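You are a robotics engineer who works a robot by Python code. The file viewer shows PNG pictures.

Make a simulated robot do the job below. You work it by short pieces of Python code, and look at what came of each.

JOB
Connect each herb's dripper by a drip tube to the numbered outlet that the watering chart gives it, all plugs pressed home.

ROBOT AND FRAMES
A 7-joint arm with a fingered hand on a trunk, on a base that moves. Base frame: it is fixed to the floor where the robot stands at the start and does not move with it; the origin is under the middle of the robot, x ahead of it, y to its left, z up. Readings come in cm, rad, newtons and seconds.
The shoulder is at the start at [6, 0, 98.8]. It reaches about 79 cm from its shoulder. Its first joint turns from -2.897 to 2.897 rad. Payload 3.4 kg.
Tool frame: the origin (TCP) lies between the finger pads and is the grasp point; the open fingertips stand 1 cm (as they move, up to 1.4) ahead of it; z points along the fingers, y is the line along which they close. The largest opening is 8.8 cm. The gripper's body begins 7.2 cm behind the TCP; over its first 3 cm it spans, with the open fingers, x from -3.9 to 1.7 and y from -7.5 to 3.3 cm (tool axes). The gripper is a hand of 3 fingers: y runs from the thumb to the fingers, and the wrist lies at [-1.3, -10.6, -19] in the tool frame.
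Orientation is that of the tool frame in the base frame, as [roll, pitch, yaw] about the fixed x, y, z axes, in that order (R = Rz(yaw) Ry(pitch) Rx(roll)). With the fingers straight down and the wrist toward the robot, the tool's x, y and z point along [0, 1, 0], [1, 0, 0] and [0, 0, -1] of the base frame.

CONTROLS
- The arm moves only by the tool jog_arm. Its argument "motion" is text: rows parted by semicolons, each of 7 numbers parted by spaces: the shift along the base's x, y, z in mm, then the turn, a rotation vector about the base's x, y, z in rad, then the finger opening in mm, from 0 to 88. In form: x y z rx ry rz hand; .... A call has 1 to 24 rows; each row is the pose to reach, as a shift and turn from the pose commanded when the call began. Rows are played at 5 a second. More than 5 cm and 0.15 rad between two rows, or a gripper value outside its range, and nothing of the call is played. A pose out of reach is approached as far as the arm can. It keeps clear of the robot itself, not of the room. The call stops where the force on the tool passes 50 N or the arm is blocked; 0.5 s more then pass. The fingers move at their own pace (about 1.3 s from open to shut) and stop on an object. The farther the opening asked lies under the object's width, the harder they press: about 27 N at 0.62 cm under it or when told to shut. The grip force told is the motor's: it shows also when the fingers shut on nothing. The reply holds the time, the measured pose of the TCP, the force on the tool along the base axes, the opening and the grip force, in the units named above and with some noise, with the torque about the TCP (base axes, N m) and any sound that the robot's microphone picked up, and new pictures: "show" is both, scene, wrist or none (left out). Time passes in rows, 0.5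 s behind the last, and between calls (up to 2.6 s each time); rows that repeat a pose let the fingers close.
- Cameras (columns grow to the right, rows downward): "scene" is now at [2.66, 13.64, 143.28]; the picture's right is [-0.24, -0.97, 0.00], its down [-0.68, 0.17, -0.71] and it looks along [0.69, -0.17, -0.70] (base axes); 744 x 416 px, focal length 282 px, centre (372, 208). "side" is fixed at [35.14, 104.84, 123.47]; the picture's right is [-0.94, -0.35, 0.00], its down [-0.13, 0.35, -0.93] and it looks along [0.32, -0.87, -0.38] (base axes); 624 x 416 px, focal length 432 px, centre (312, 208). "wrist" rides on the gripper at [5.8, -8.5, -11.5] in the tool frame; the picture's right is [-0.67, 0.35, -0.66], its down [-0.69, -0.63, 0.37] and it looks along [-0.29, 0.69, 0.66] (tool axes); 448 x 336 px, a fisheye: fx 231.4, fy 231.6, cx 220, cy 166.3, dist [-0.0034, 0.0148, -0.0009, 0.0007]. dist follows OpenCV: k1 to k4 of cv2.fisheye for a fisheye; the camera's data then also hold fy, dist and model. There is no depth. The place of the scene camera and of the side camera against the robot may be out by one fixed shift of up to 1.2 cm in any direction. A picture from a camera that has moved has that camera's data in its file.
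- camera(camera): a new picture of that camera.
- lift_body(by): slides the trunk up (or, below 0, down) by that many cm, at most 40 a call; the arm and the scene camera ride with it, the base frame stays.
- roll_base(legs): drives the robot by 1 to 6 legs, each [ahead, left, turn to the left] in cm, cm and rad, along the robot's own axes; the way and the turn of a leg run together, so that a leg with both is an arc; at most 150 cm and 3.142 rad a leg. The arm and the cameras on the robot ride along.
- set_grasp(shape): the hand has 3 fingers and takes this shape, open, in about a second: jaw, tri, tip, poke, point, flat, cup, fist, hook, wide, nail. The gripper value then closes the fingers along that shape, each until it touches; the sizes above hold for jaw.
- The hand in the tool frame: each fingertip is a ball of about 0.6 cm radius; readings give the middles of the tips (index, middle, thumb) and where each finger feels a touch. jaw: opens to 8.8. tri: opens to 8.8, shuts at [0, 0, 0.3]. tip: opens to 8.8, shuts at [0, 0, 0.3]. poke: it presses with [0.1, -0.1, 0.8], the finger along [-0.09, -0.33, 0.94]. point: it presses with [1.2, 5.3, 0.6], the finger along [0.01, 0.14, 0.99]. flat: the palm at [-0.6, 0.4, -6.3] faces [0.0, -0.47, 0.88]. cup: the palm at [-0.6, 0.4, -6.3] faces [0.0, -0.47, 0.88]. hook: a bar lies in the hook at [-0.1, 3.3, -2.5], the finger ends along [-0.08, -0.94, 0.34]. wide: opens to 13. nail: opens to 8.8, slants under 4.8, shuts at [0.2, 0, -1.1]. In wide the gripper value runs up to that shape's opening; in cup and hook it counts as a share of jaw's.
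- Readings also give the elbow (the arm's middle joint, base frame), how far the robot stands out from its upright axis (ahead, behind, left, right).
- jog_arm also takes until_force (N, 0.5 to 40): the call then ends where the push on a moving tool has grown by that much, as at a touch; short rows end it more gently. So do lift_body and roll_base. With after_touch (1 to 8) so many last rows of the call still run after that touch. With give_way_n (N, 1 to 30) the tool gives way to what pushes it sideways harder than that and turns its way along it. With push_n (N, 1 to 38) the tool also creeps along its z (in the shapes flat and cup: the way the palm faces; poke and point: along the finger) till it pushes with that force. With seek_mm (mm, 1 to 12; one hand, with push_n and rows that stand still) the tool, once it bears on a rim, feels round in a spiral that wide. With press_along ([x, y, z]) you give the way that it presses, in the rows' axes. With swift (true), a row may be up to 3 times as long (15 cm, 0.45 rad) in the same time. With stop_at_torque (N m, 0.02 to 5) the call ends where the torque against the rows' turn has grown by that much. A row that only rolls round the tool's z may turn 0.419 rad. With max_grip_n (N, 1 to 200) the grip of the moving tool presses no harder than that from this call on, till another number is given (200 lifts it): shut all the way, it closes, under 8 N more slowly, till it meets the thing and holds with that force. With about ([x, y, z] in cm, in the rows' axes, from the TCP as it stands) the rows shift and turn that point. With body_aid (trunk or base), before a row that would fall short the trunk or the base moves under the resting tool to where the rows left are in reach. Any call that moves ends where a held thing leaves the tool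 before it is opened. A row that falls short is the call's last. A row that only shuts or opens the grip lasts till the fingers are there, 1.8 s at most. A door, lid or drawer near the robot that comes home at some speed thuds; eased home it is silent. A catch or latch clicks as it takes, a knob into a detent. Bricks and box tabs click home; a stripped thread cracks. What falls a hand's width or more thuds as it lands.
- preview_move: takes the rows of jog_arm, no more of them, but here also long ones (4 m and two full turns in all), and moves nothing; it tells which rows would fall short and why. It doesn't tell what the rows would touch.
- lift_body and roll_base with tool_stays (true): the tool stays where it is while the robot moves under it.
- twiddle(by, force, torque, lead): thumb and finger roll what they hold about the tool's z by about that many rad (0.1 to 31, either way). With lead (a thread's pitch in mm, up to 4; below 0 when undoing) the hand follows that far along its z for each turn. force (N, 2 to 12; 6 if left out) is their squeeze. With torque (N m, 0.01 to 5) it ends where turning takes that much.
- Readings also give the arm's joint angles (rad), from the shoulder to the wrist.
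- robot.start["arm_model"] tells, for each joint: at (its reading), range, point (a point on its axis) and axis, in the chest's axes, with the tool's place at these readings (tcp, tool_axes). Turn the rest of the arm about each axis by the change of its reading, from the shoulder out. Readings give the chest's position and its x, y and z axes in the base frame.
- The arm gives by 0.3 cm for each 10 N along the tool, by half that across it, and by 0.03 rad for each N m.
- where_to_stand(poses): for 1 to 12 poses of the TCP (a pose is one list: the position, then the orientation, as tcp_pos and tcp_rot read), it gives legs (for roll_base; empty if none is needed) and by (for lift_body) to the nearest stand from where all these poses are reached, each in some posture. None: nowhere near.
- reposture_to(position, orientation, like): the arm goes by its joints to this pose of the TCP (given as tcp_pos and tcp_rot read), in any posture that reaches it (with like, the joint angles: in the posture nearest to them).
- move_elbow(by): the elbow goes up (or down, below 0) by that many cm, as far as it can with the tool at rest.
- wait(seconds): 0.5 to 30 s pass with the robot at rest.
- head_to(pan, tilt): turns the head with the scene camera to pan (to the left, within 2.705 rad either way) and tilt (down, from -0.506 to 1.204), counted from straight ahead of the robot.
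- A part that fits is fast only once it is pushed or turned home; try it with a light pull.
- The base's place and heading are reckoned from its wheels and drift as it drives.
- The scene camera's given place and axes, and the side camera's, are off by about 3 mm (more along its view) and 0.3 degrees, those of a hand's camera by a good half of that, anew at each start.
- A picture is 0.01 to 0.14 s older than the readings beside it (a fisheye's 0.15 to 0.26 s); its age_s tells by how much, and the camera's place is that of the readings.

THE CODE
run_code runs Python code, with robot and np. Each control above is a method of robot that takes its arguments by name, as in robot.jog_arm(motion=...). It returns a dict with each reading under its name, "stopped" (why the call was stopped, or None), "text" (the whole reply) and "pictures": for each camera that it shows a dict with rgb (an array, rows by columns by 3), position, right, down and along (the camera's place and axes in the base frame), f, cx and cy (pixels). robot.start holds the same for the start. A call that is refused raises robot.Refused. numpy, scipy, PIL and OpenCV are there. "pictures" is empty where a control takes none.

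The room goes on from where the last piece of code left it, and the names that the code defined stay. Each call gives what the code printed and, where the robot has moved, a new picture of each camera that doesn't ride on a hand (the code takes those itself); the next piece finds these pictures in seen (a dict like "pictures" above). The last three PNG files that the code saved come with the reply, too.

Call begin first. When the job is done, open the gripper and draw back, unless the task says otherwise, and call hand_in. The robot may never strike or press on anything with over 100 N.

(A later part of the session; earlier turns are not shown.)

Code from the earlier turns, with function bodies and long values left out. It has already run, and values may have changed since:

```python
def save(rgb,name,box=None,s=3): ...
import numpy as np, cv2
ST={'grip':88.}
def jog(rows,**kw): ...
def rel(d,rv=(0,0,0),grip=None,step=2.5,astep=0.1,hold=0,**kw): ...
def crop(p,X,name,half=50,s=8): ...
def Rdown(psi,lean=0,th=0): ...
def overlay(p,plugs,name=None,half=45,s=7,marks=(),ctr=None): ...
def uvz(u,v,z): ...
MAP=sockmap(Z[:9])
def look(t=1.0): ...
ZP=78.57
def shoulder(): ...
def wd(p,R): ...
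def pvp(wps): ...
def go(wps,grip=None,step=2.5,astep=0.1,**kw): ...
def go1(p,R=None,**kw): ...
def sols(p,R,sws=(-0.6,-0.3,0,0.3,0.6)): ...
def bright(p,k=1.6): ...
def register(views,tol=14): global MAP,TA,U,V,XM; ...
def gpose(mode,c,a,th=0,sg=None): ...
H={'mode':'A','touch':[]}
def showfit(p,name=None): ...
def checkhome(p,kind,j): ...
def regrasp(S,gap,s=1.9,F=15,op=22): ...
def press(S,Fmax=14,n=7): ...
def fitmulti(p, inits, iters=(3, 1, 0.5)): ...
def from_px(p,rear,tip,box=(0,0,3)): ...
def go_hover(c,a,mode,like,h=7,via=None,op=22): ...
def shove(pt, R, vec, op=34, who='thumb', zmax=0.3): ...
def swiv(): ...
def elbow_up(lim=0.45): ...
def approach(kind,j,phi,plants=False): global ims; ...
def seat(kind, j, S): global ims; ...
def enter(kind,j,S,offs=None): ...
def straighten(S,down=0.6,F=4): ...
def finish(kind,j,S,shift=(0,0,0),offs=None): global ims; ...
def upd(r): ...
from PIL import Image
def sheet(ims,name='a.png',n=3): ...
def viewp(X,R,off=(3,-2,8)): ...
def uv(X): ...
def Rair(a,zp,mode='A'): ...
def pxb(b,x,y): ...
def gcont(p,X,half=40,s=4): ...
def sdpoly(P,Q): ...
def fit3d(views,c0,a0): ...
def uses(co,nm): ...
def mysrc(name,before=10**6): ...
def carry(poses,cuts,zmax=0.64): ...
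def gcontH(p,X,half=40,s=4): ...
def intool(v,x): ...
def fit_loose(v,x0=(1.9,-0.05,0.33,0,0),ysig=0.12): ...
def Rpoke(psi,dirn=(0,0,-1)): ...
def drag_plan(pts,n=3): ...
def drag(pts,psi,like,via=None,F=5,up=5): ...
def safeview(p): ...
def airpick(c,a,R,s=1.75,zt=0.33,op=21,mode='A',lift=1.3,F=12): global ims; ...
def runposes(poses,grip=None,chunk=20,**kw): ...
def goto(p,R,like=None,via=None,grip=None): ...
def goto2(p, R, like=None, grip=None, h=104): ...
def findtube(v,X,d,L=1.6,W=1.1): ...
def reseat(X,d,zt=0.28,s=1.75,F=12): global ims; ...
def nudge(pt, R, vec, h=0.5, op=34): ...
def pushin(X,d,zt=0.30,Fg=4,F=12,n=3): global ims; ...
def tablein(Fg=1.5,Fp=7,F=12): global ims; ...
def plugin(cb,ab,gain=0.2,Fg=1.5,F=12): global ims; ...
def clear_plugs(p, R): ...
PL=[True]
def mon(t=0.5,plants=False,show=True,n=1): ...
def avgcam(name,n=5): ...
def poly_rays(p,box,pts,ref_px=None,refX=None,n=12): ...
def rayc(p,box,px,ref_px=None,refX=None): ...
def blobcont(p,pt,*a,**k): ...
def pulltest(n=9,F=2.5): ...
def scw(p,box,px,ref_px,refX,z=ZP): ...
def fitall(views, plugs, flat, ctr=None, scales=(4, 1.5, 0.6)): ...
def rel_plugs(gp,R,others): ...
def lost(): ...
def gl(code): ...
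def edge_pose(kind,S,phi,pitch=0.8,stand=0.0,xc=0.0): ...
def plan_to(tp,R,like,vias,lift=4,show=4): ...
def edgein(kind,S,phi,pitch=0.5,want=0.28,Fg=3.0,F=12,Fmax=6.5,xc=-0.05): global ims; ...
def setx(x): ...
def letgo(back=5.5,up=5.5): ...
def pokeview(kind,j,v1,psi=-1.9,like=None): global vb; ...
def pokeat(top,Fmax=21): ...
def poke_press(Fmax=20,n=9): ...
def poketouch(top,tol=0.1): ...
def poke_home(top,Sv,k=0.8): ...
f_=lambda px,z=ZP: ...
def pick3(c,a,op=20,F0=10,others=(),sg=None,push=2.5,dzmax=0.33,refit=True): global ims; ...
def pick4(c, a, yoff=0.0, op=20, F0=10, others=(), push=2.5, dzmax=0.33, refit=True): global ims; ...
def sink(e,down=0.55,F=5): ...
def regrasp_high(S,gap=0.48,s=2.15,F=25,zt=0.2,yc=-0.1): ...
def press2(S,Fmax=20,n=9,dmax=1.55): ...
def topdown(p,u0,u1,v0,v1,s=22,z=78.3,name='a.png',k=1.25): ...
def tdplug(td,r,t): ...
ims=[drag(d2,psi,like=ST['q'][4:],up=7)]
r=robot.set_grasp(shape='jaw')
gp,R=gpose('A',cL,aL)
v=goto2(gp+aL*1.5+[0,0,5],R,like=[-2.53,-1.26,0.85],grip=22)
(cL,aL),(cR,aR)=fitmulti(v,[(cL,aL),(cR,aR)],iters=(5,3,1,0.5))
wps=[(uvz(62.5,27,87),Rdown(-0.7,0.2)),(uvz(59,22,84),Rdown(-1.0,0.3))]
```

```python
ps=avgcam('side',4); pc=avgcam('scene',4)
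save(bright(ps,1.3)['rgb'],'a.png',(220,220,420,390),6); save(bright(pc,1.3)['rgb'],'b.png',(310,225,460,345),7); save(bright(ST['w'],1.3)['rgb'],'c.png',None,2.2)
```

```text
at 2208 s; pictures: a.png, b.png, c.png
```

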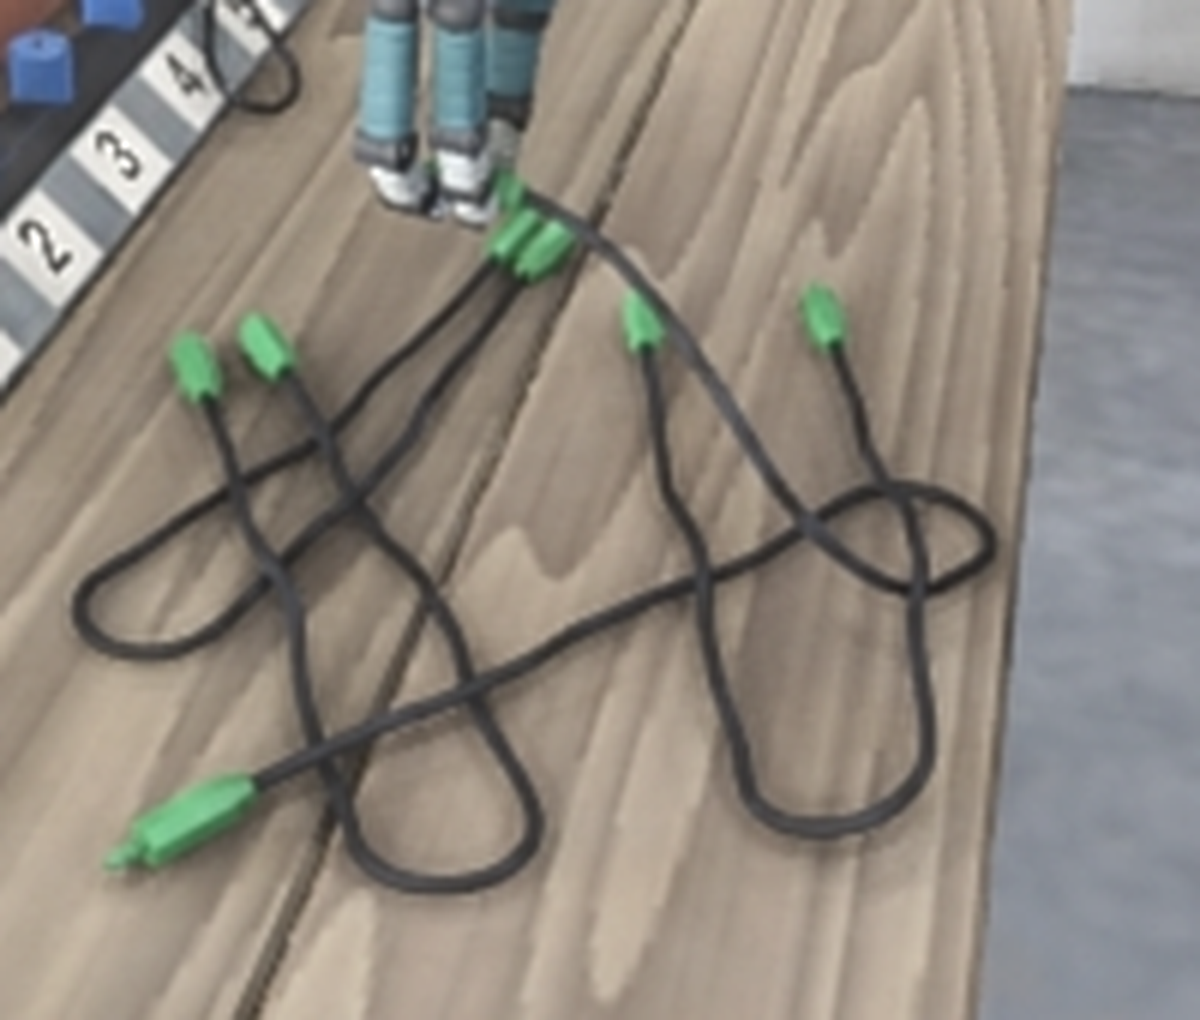

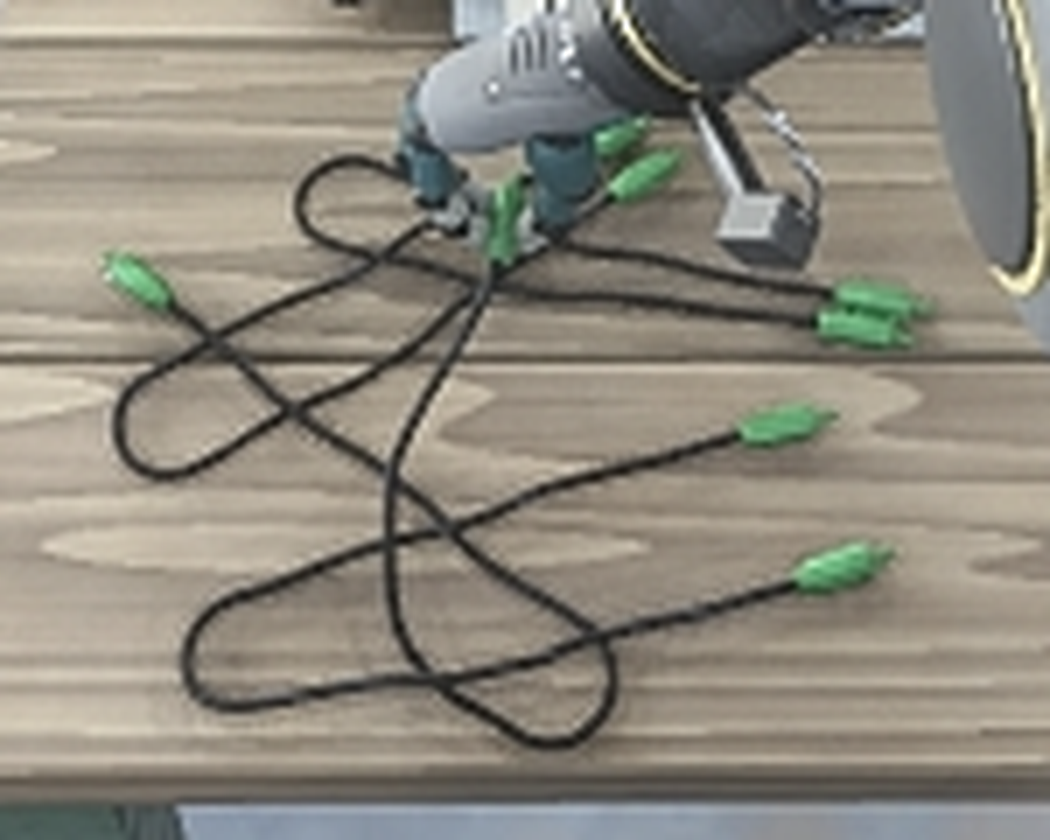

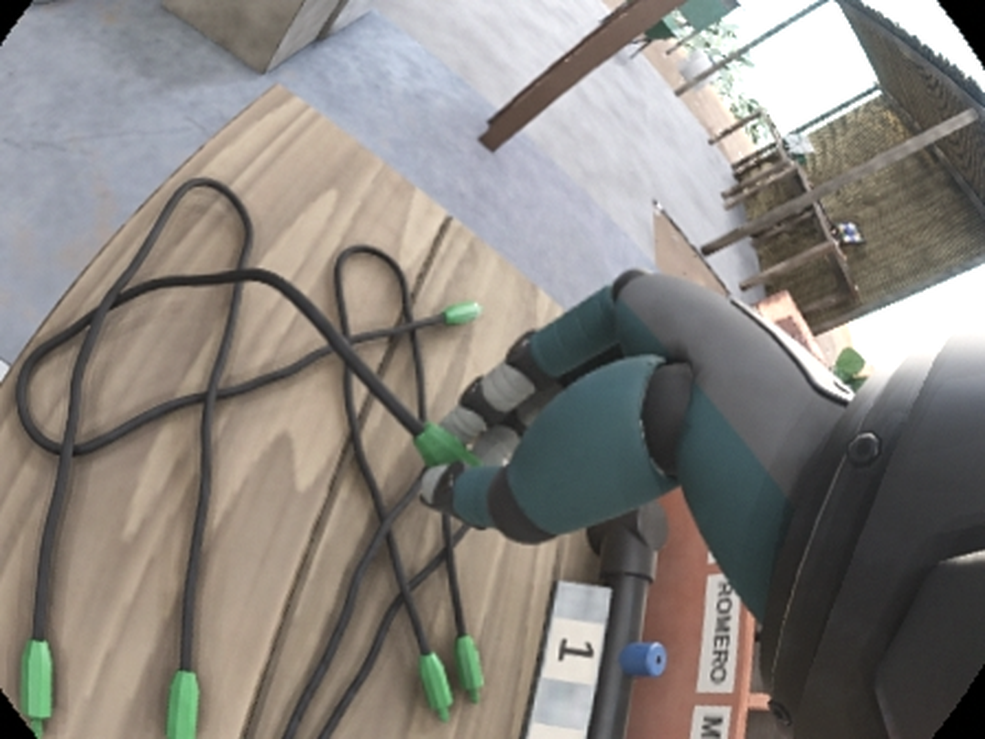

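```python
wps=[(uvz(62.5,27,87),Rdown(-0.7,0.2)),(uvz(59,21.5,84),Rdown(-1.0,0.25)),(uvz(58.6,18,81.5),Rdown(-1.05,0.2))]
print([round(wd(*w),1) for w in wps]); print(pvp(wps))
go(wps,step=1.6,astep=0.07); mon(0.5); lost(); print(ST['q'])
ps=avgcam('side',4); pc=avgcam('scene',4)
save(bright(ps,1.3)['rgb'],'a.png',(220,220,420,390),5); save(bright(pc,1.3)['rgb'],'b.png',(310,225,460,345),6); save(bright(ST['w'],1.3)['rgb'],'c.png',None,2.2)
```

```text
[29.1, 25.8, 25.8]
every row is in reach
t 2213 w 0.62 g 10.2 x [ 1.6  -0.01  0.44  0.01 -0.01  0.14] tip [-2.68 -0.04  0.47] (0.12, 58, np.float64(-0.01), np.float64(-0.01)) 
[-0.12  0.45 -0.44  2.48 -1.31 -0.47  0.72]
at 2213 s; pictures: scene, side, a.png, b.png, c.png
```

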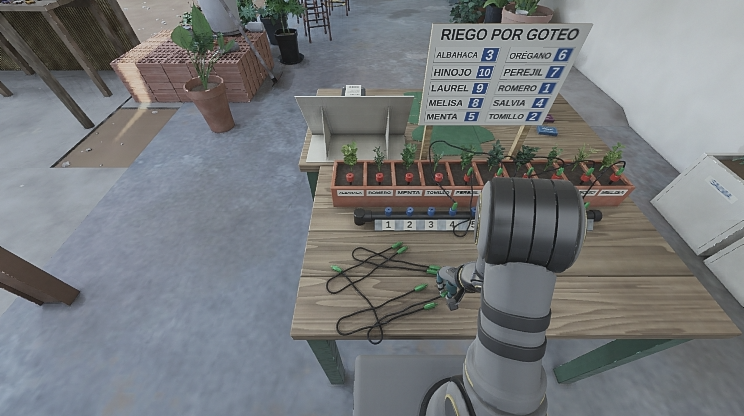

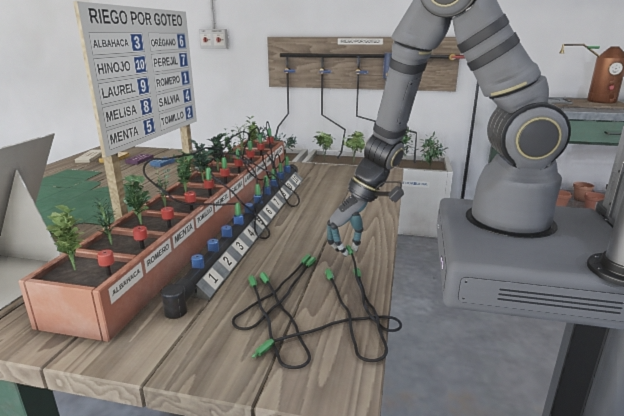

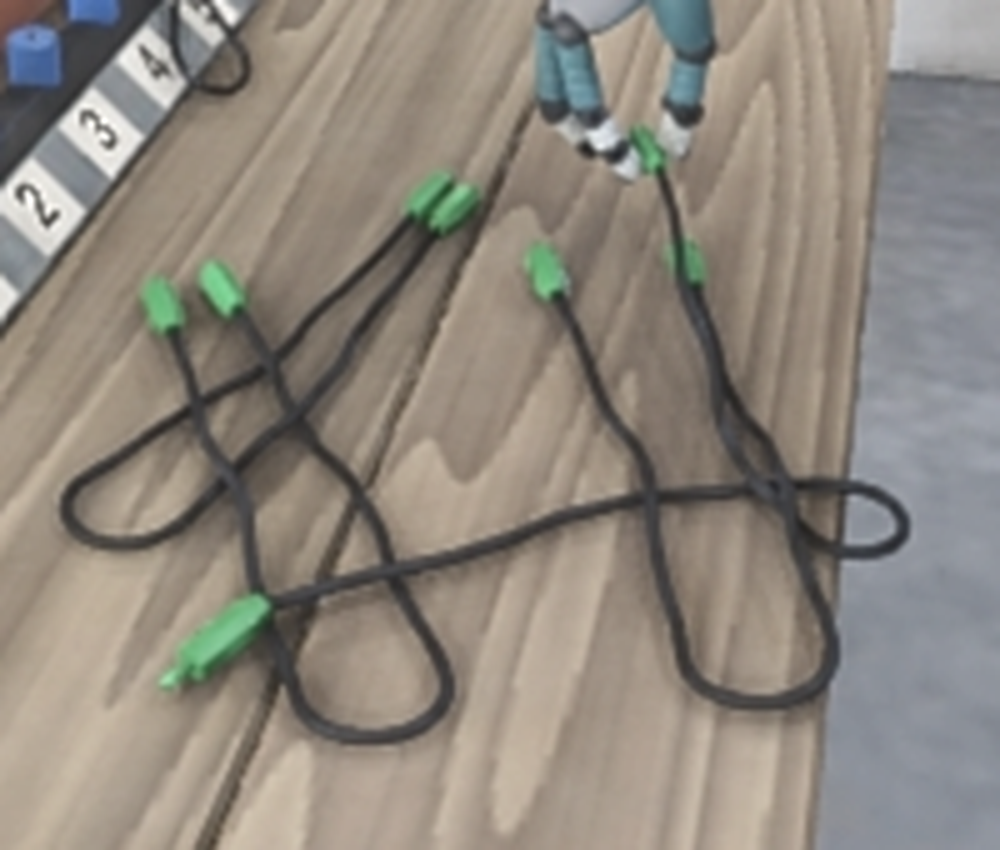

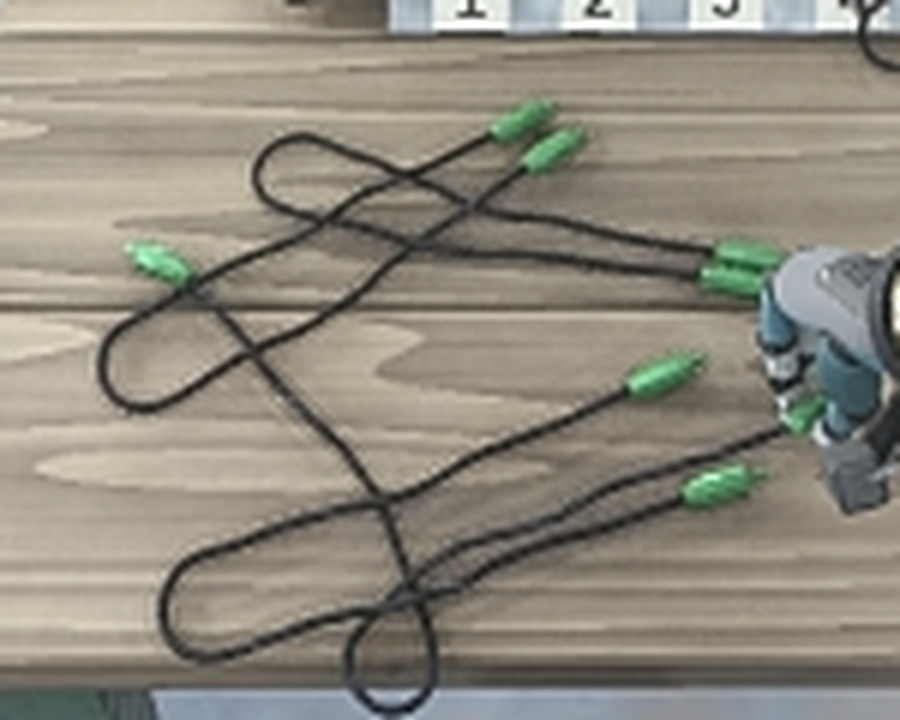

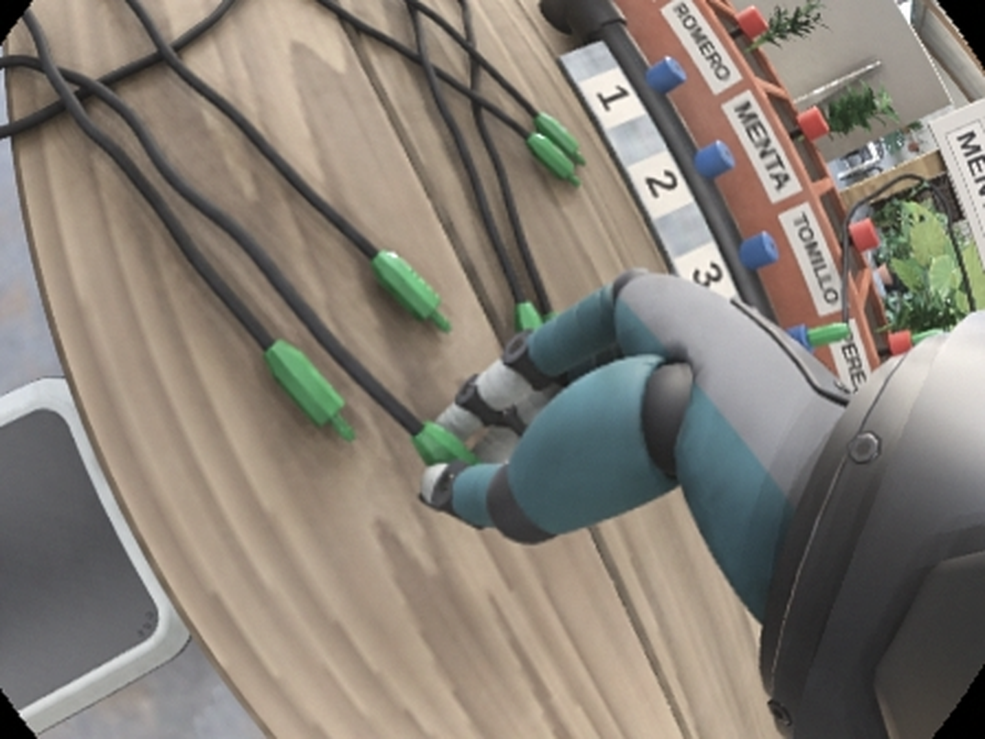

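```python
wps=[(uvz(62.3,14.8,81.0),Rdown(-1.0,0.05))]
print([round(wd(*w),1) for w in wps]); print(pvp(wps))
go(wps,step=1.0,astep=0.05); mon(0.5); lost(); print(ST['q'])
ps=avgcam('side',4); pc=avgcam('scene',4)
save(bright(ps,1.3)['rgb'],'a.png',(220,220,420,390),5); save(bright(pc,1.3)['rgb'],'b.png',(310,225,480,355),6); save(bright(ST['w'],1.3)['rgb'],'c.png',None,2.2)
```

```text
[29.0]
every row is in reach
t 2215 w 0.57 g 10.3 x [ 1.6  -0.04  0.48 -0.01 -0.    0.24] tip [-2.68 -0.03  0.48] (0.15, 56, np.float64(-0.04), np.float64(-0.03)) 
[ 0.01  0.59 -0.46  2.35 -1.28 -0.69  0.57]
at 2215 s; pictures: scene, side, a.png, b.png, c.png
```

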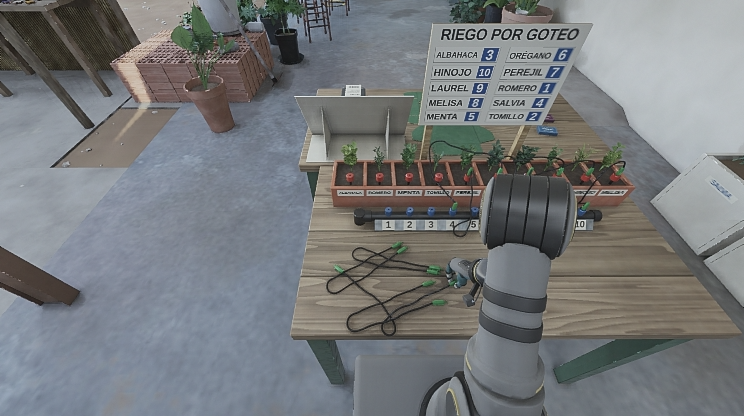

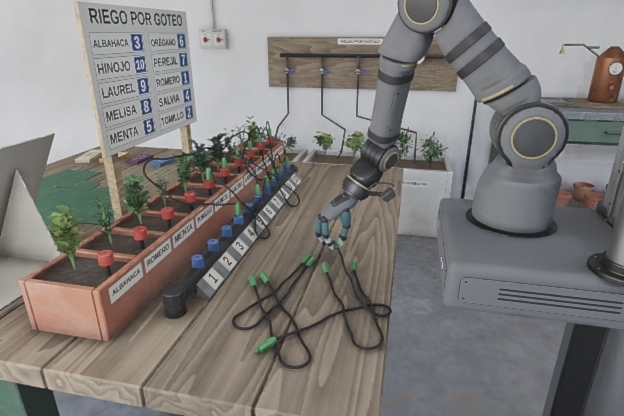

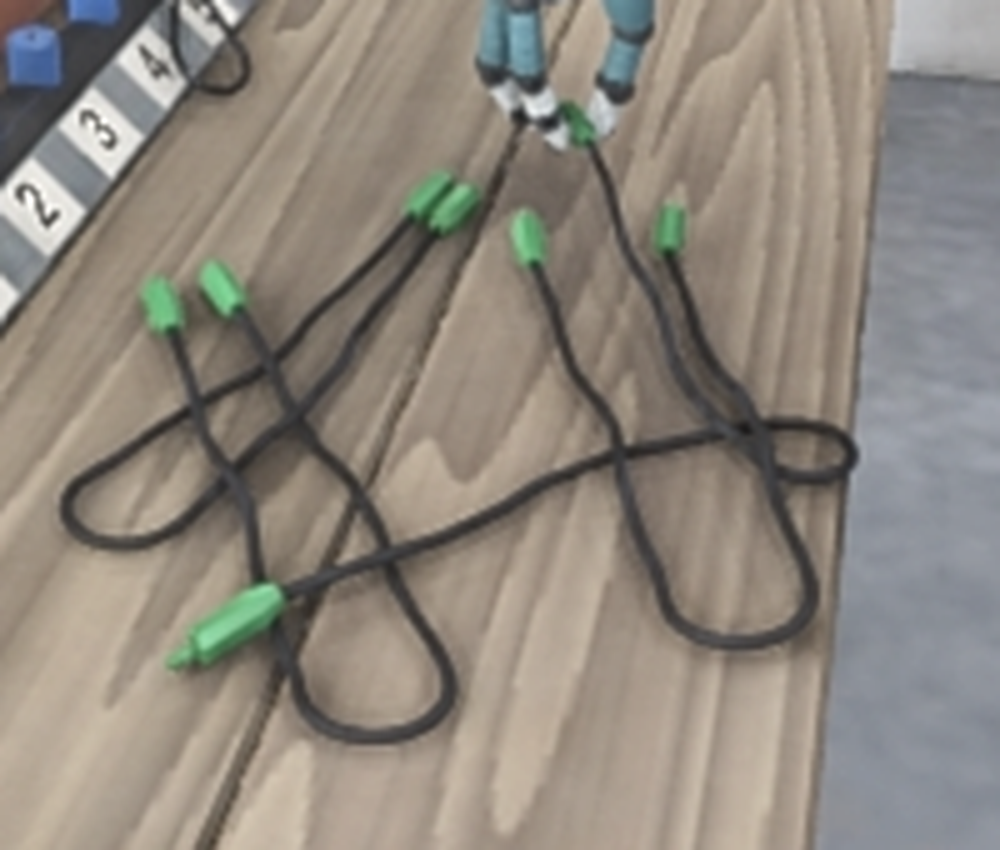

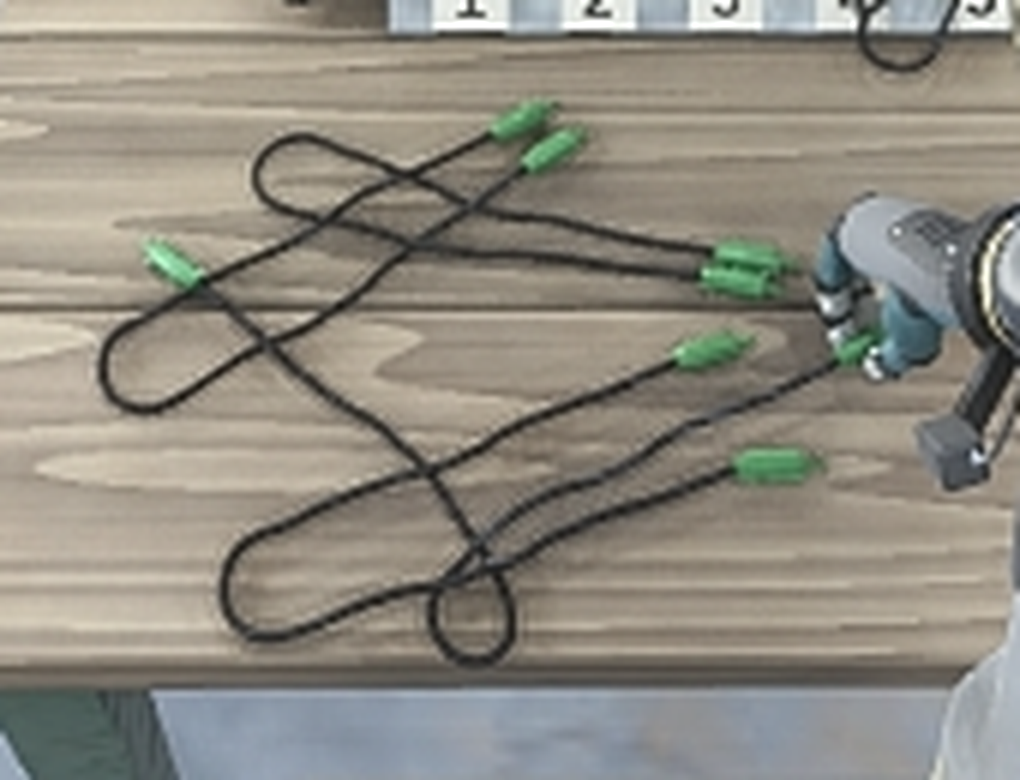

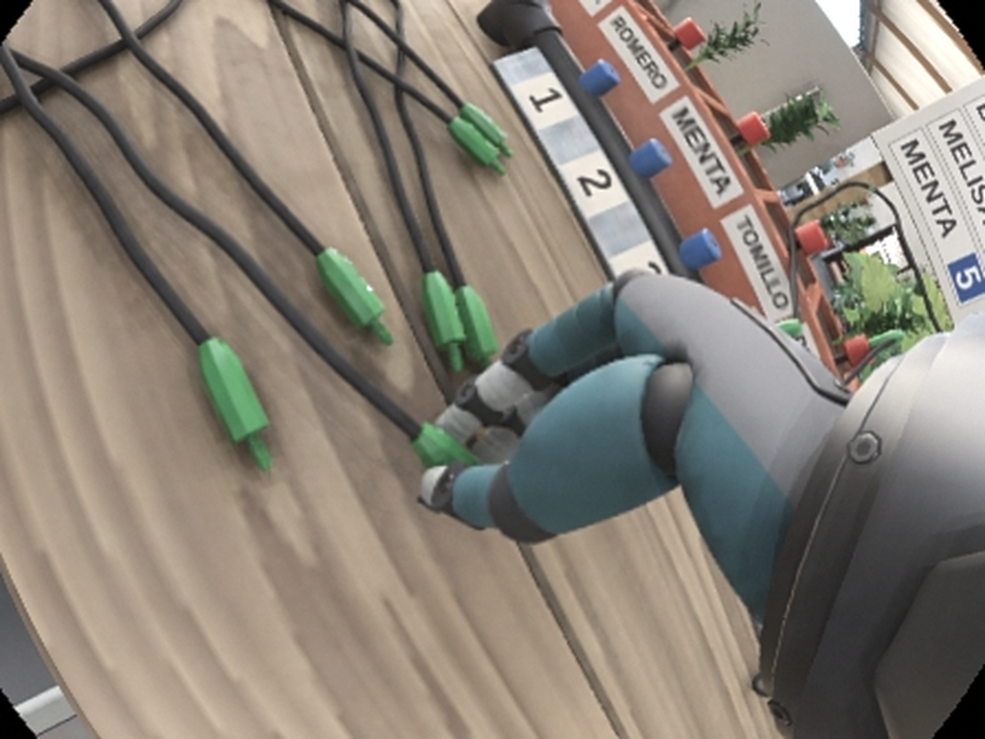

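```python
def putdown(F=1.5):
    h=ST['p'][2]-(ZP+0.45); n=int((h+0.4)/0.12)
    rows=[[0,0,-max(0,h-0.5)*10*(i+1)/3,0,0,0,0] for i in range(3)]; z0=-max(0,h-0.5)*10
    rows+=[[0,0,z0-0.8*(i+1),0,0,0,0] for i in range(12)]
    r=jog(rows,until_force=F); look(0.5); print('put',r['stopped'] is not None,ST['p'][2],ST['r']['mean force'])
    jog([[0,0,0.5,0,0,0,20]]*4); rel([0,0,4],step=1.0); return look(0.6)
putdown()
rel([0,0,4]); go1(uvz(66,19,92),Rdown(-1.2,0.4),grip=22); v1=look(); td=topdown(v1,48,83,8,56,24); print(ST['q'])
```

```text
put True 79.07438259956417 [0.67, -0.13, 0.73]
[-0.55  0.36 -0.76  2.08 -2.54 -0.65  2.28]
at 2225 s; pictures: scene, side, a.png
```

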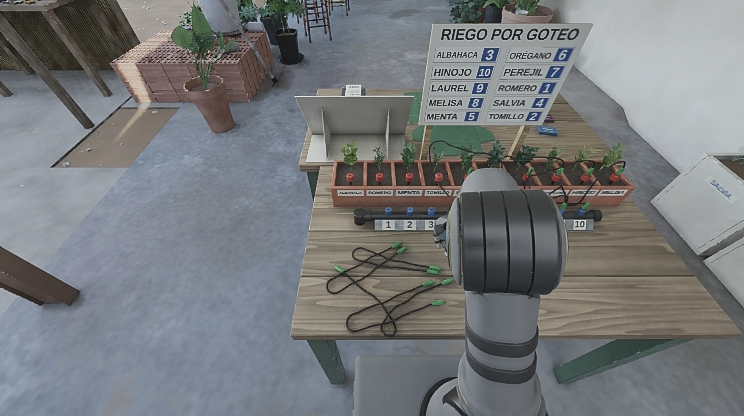

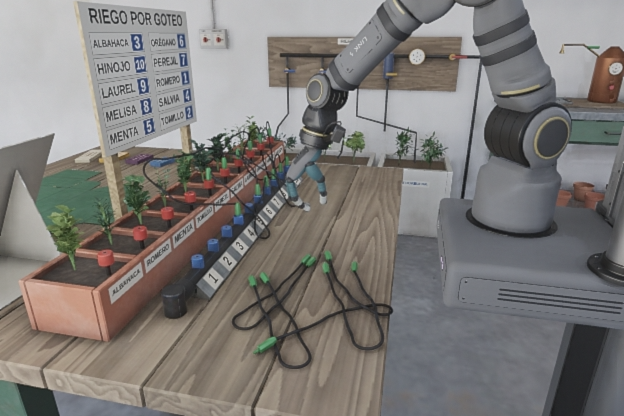

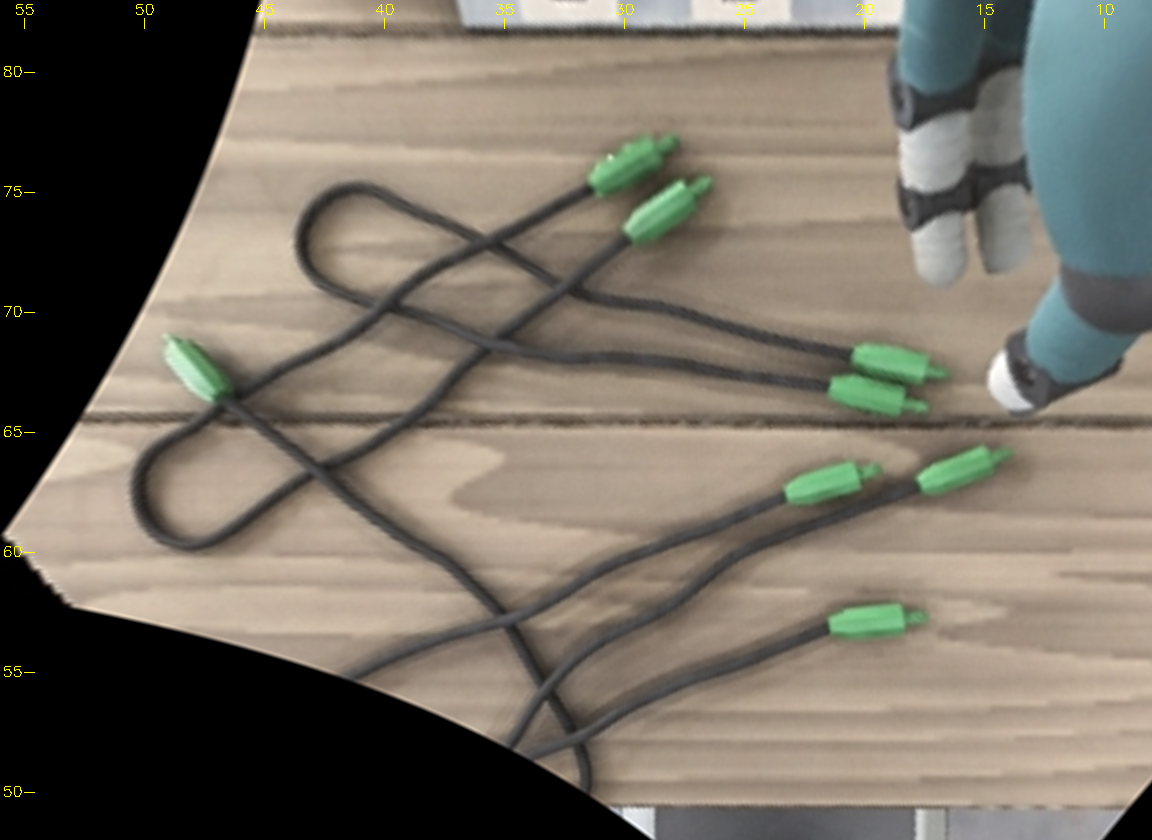

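```python
print(mysrc('register')); print(mysrc('sock_offset'))
c4a,a4a=tdplug(td,(829,629),(927,617)); c4b,a4b=tdplug(td,(786,494),(881,467)); cL,aL=tdplug(td,(918,485),(1012,452))
rel([0,0,6])
r=robot.roll_base(legs=[[-8,0,0]]); upd(r); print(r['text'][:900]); look(); print(uv(shoulder()),ST['q'],uv(ST['p']))
```

```text
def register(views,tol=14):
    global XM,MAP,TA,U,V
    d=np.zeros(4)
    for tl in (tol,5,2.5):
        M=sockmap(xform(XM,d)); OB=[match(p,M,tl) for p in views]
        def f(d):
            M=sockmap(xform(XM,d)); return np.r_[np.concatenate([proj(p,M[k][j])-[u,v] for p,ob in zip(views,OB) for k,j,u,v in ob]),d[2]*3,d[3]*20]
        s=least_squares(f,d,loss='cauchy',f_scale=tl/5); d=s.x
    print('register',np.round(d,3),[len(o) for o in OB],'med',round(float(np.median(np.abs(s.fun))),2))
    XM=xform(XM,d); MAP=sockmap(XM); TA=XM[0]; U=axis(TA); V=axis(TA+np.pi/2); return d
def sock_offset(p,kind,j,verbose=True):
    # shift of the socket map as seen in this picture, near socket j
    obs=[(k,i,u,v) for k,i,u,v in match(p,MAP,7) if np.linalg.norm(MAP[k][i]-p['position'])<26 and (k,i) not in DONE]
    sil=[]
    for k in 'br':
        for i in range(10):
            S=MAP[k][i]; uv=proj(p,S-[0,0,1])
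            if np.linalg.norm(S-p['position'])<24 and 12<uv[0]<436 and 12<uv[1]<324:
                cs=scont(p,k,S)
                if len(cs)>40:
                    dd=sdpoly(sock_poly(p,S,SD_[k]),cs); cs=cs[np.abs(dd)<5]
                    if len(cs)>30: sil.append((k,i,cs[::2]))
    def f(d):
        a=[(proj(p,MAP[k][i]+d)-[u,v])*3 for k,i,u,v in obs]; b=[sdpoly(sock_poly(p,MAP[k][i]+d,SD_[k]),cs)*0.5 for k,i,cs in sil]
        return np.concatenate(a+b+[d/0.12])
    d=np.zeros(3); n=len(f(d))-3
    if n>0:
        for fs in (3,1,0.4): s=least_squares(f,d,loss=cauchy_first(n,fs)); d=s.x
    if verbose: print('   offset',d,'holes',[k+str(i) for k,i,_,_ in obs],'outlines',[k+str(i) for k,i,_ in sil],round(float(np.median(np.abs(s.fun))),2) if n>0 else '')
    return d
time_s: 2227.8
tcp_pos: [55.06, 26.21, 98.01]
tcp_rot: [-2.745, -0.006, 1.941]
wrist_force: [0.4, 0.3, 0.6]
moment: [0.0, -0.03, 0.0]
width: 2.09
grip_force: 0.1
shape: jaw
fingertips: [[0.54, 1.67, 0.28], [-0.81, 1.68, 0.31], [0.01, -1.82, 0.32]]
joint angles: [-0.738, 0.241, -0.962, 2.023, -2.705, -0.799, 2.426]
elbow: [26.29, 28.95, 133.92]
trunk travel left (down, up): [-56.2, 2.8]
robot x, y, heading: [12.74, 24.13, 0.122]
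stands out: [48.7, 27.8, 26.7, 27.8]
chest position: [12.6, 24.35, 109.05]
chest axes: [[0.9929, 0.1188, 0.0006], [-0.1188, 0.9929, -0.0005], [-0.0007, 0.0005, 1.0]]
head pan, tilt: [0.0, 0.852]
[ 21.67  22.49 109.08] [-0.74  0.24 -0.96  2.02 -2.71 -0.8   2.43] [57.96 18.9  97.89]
at 2229 s; pictures: scene, side
```

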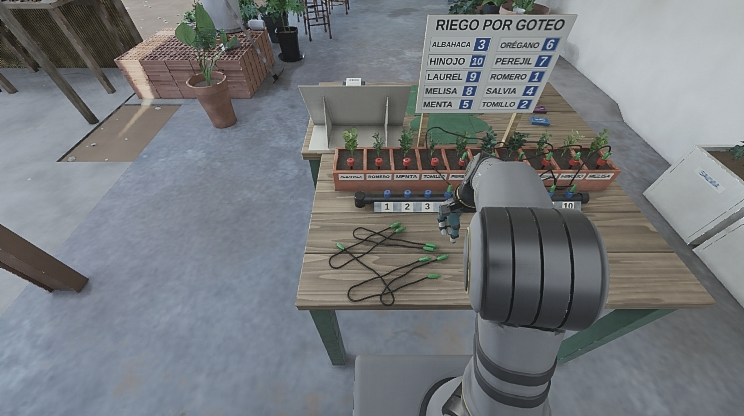

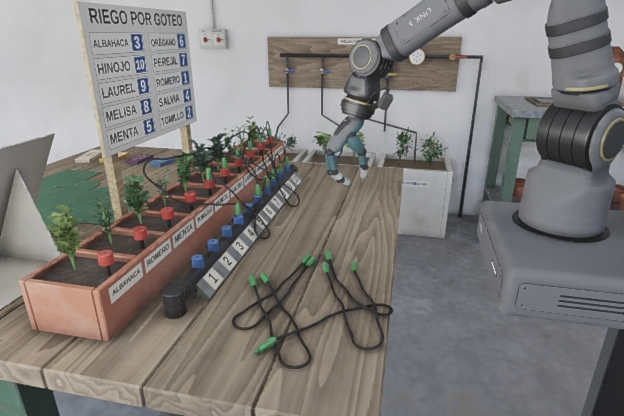

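```python
va=goto2(uvz(79,0,98),Rdown(-1.44,0.15),like=[-1.0,-0.8,0.6]); 
vb=goto2(uvz(79,12,98),Rdown(-1.1,0.25)); 
register([va,vb]); save(bright(va,1.3)['rgb'],'a.png',None,2.6); save(bright(vb,1.3)['rgb'],'b.png',None,2.6); print(ST['q'])
```

```text
joint path: lowest z, farthest u (np.float64(102.0), np.float64(90.9))
q [ 0.46  1.02  0.07  0.7   0.19  0.98 -0.52]
goto q [ 0.24  0.95  0.    0.81  0.25  1.06 -0.68] 0 0.78
travel rows 8 clear 9.9 end [76.84 21.93 98.  ]
register [-0.12 -0.07 -0.01 -0.  ] [3, 8] med 0.17
[ 0.3   0.95  0.13  0.81  0.13  1.06 -0.64]
at 2240 s; pictures: scene, side, a.png, b.png
```

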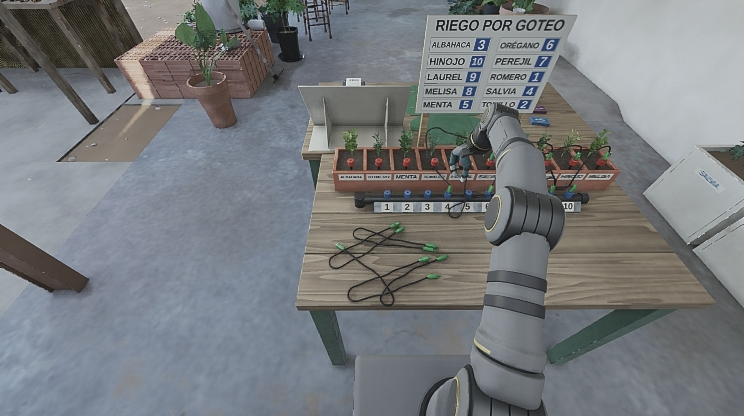

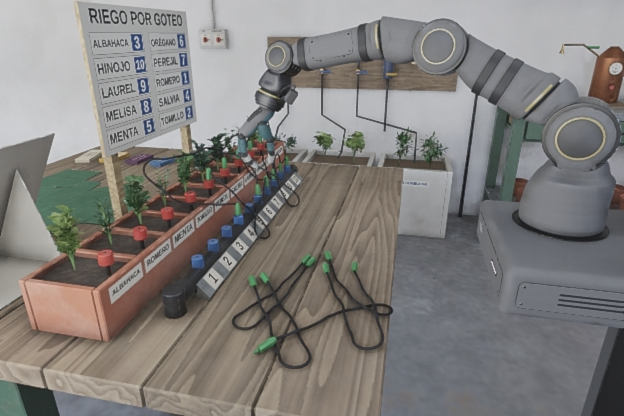

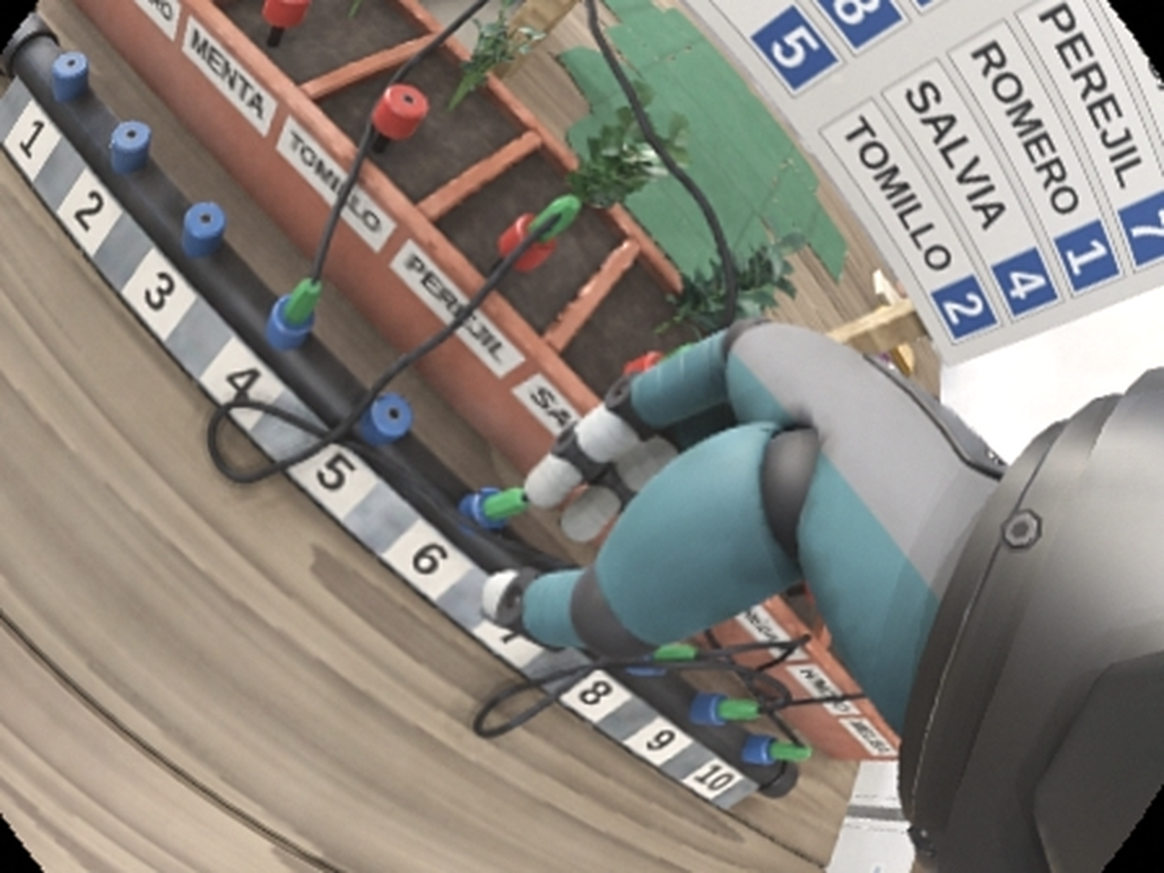

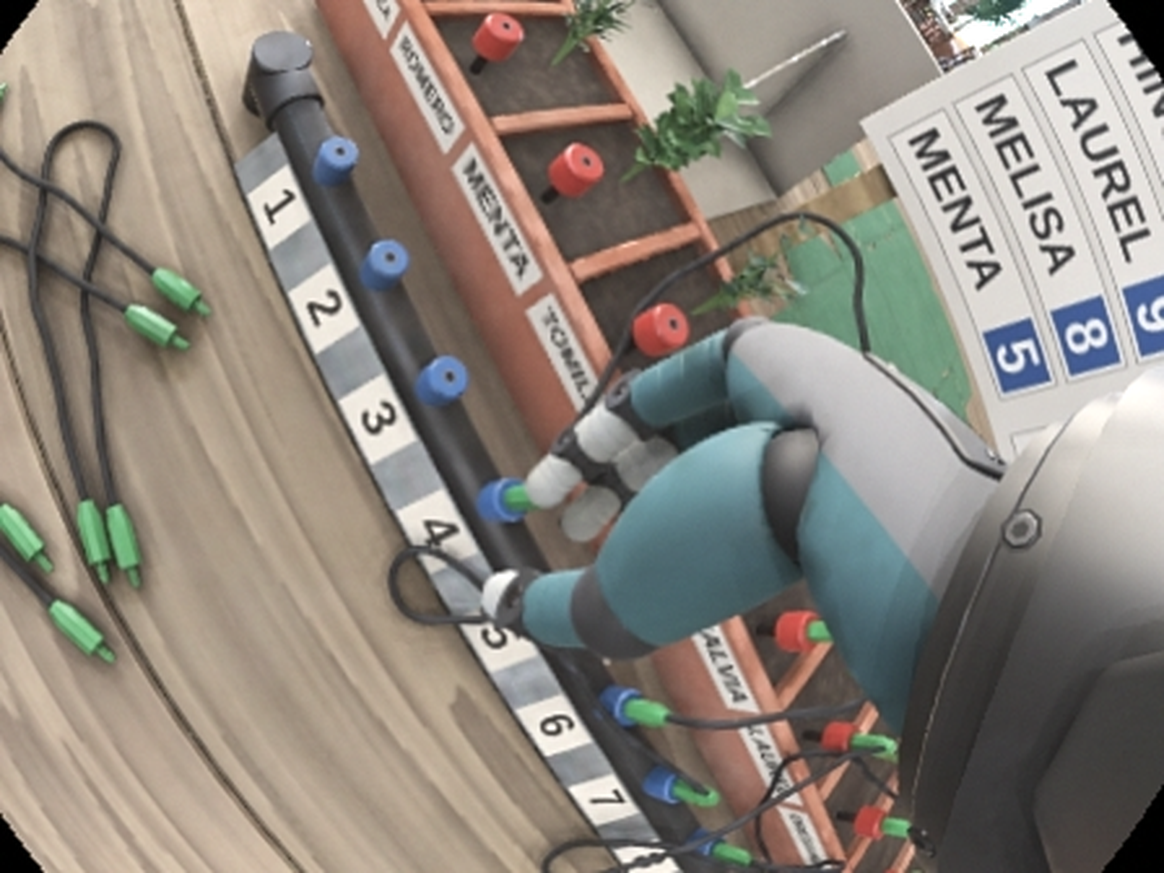

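```python
Sb=MAP['b'][4]
ims=[]
R=Rdown(-1.44,0.3); va=goto2(uvz(82,-4,95),R); ims.append(overlay(bright(va,1.3),[],half=60,s=5,marks=[Sb],ctr=Sb))
ps=avgcam('side',6); crop(bright(ps,1.3),Sb,'c.png',40,12)
pc=avgcam('scene',5); crop(bright(pc,1.3),Sb,'b.png',40,12)
sheet(ims,n=1); Image.fromarray(np.asarray(ims[0])).save('a.png'); print(mysrc('poly_rays')); print(mysrc('tri'))
```

```text
Traceback (most recent call last):
  File "code325", line 3, in <module>
    R=Rdown(-1.44,0.3); va=goto2(uvz(82,-4,95),R); ims.append(overlay(bright(va,1.3),[],half=60,s=5,marks=[Sb],ctr=Sb))
                           ~~~~~^^^^^^^^^^^^^^^^^
  File "code182", line 6, in goto2
    if not S_: raise Halt('no solution')
               ^^^^^^^^^^^^^^^^^^^^^^^^^
Halt: no solution
at 2240 s; pictures: none, as the robot has not moved
```

```python
ims=[]
for pos,R in [(uvz(78,1,94),Rdown(-1.44,0.15)),(uvz(79,-1,95),Rdown(-1.9,0.15))]:
    print(wd(pos,R))
    if wd(pos,R)<56: va=goto2(pos,R); ims.append(overlay(bright(va,1.3),[],half=60,s=5,marks=[Sb],ctr=Sb)); print(uv(va['position']))
ps=avgcam('side',6); crop(bright(ps,1.3),Sb,'c.png',40,12)
pc=avgcam('scene',5); crop(bright(pc,1.3),Sb,'b.png',40,12)
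Image.fromarray(np.hstack([np.asarray(i) for i in ims])).save('a.png'); print(mysrc('poly_rays')); print(mysrc('tri'))
```

```text
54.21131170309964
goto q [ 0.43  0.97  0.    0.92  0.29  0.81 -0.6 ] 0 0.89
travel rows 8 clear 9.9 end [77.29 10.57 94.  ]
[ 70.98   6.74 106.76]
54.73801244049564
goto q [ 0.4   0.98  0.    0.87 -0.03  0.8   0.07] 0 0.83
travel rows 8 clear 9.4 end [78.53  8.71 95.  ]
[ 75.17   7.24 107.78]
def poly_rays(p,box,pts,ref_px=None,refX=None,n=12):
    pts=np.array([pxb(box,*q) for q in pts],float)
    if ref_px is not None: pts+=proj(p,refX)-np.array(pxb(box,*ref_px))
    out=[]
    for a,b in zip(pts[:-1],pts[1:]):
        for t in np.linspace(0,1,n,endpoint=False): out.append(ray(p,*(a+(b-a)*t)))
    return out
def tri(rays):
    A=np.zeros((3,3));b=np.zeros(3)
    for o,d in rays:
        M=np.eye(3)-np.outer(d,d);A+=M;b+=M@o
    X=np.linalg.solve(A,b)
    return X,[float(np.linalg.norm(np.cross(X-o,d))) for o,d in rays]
at 2247 s; pictures: scene, side, c.png, b.png, a.png
```

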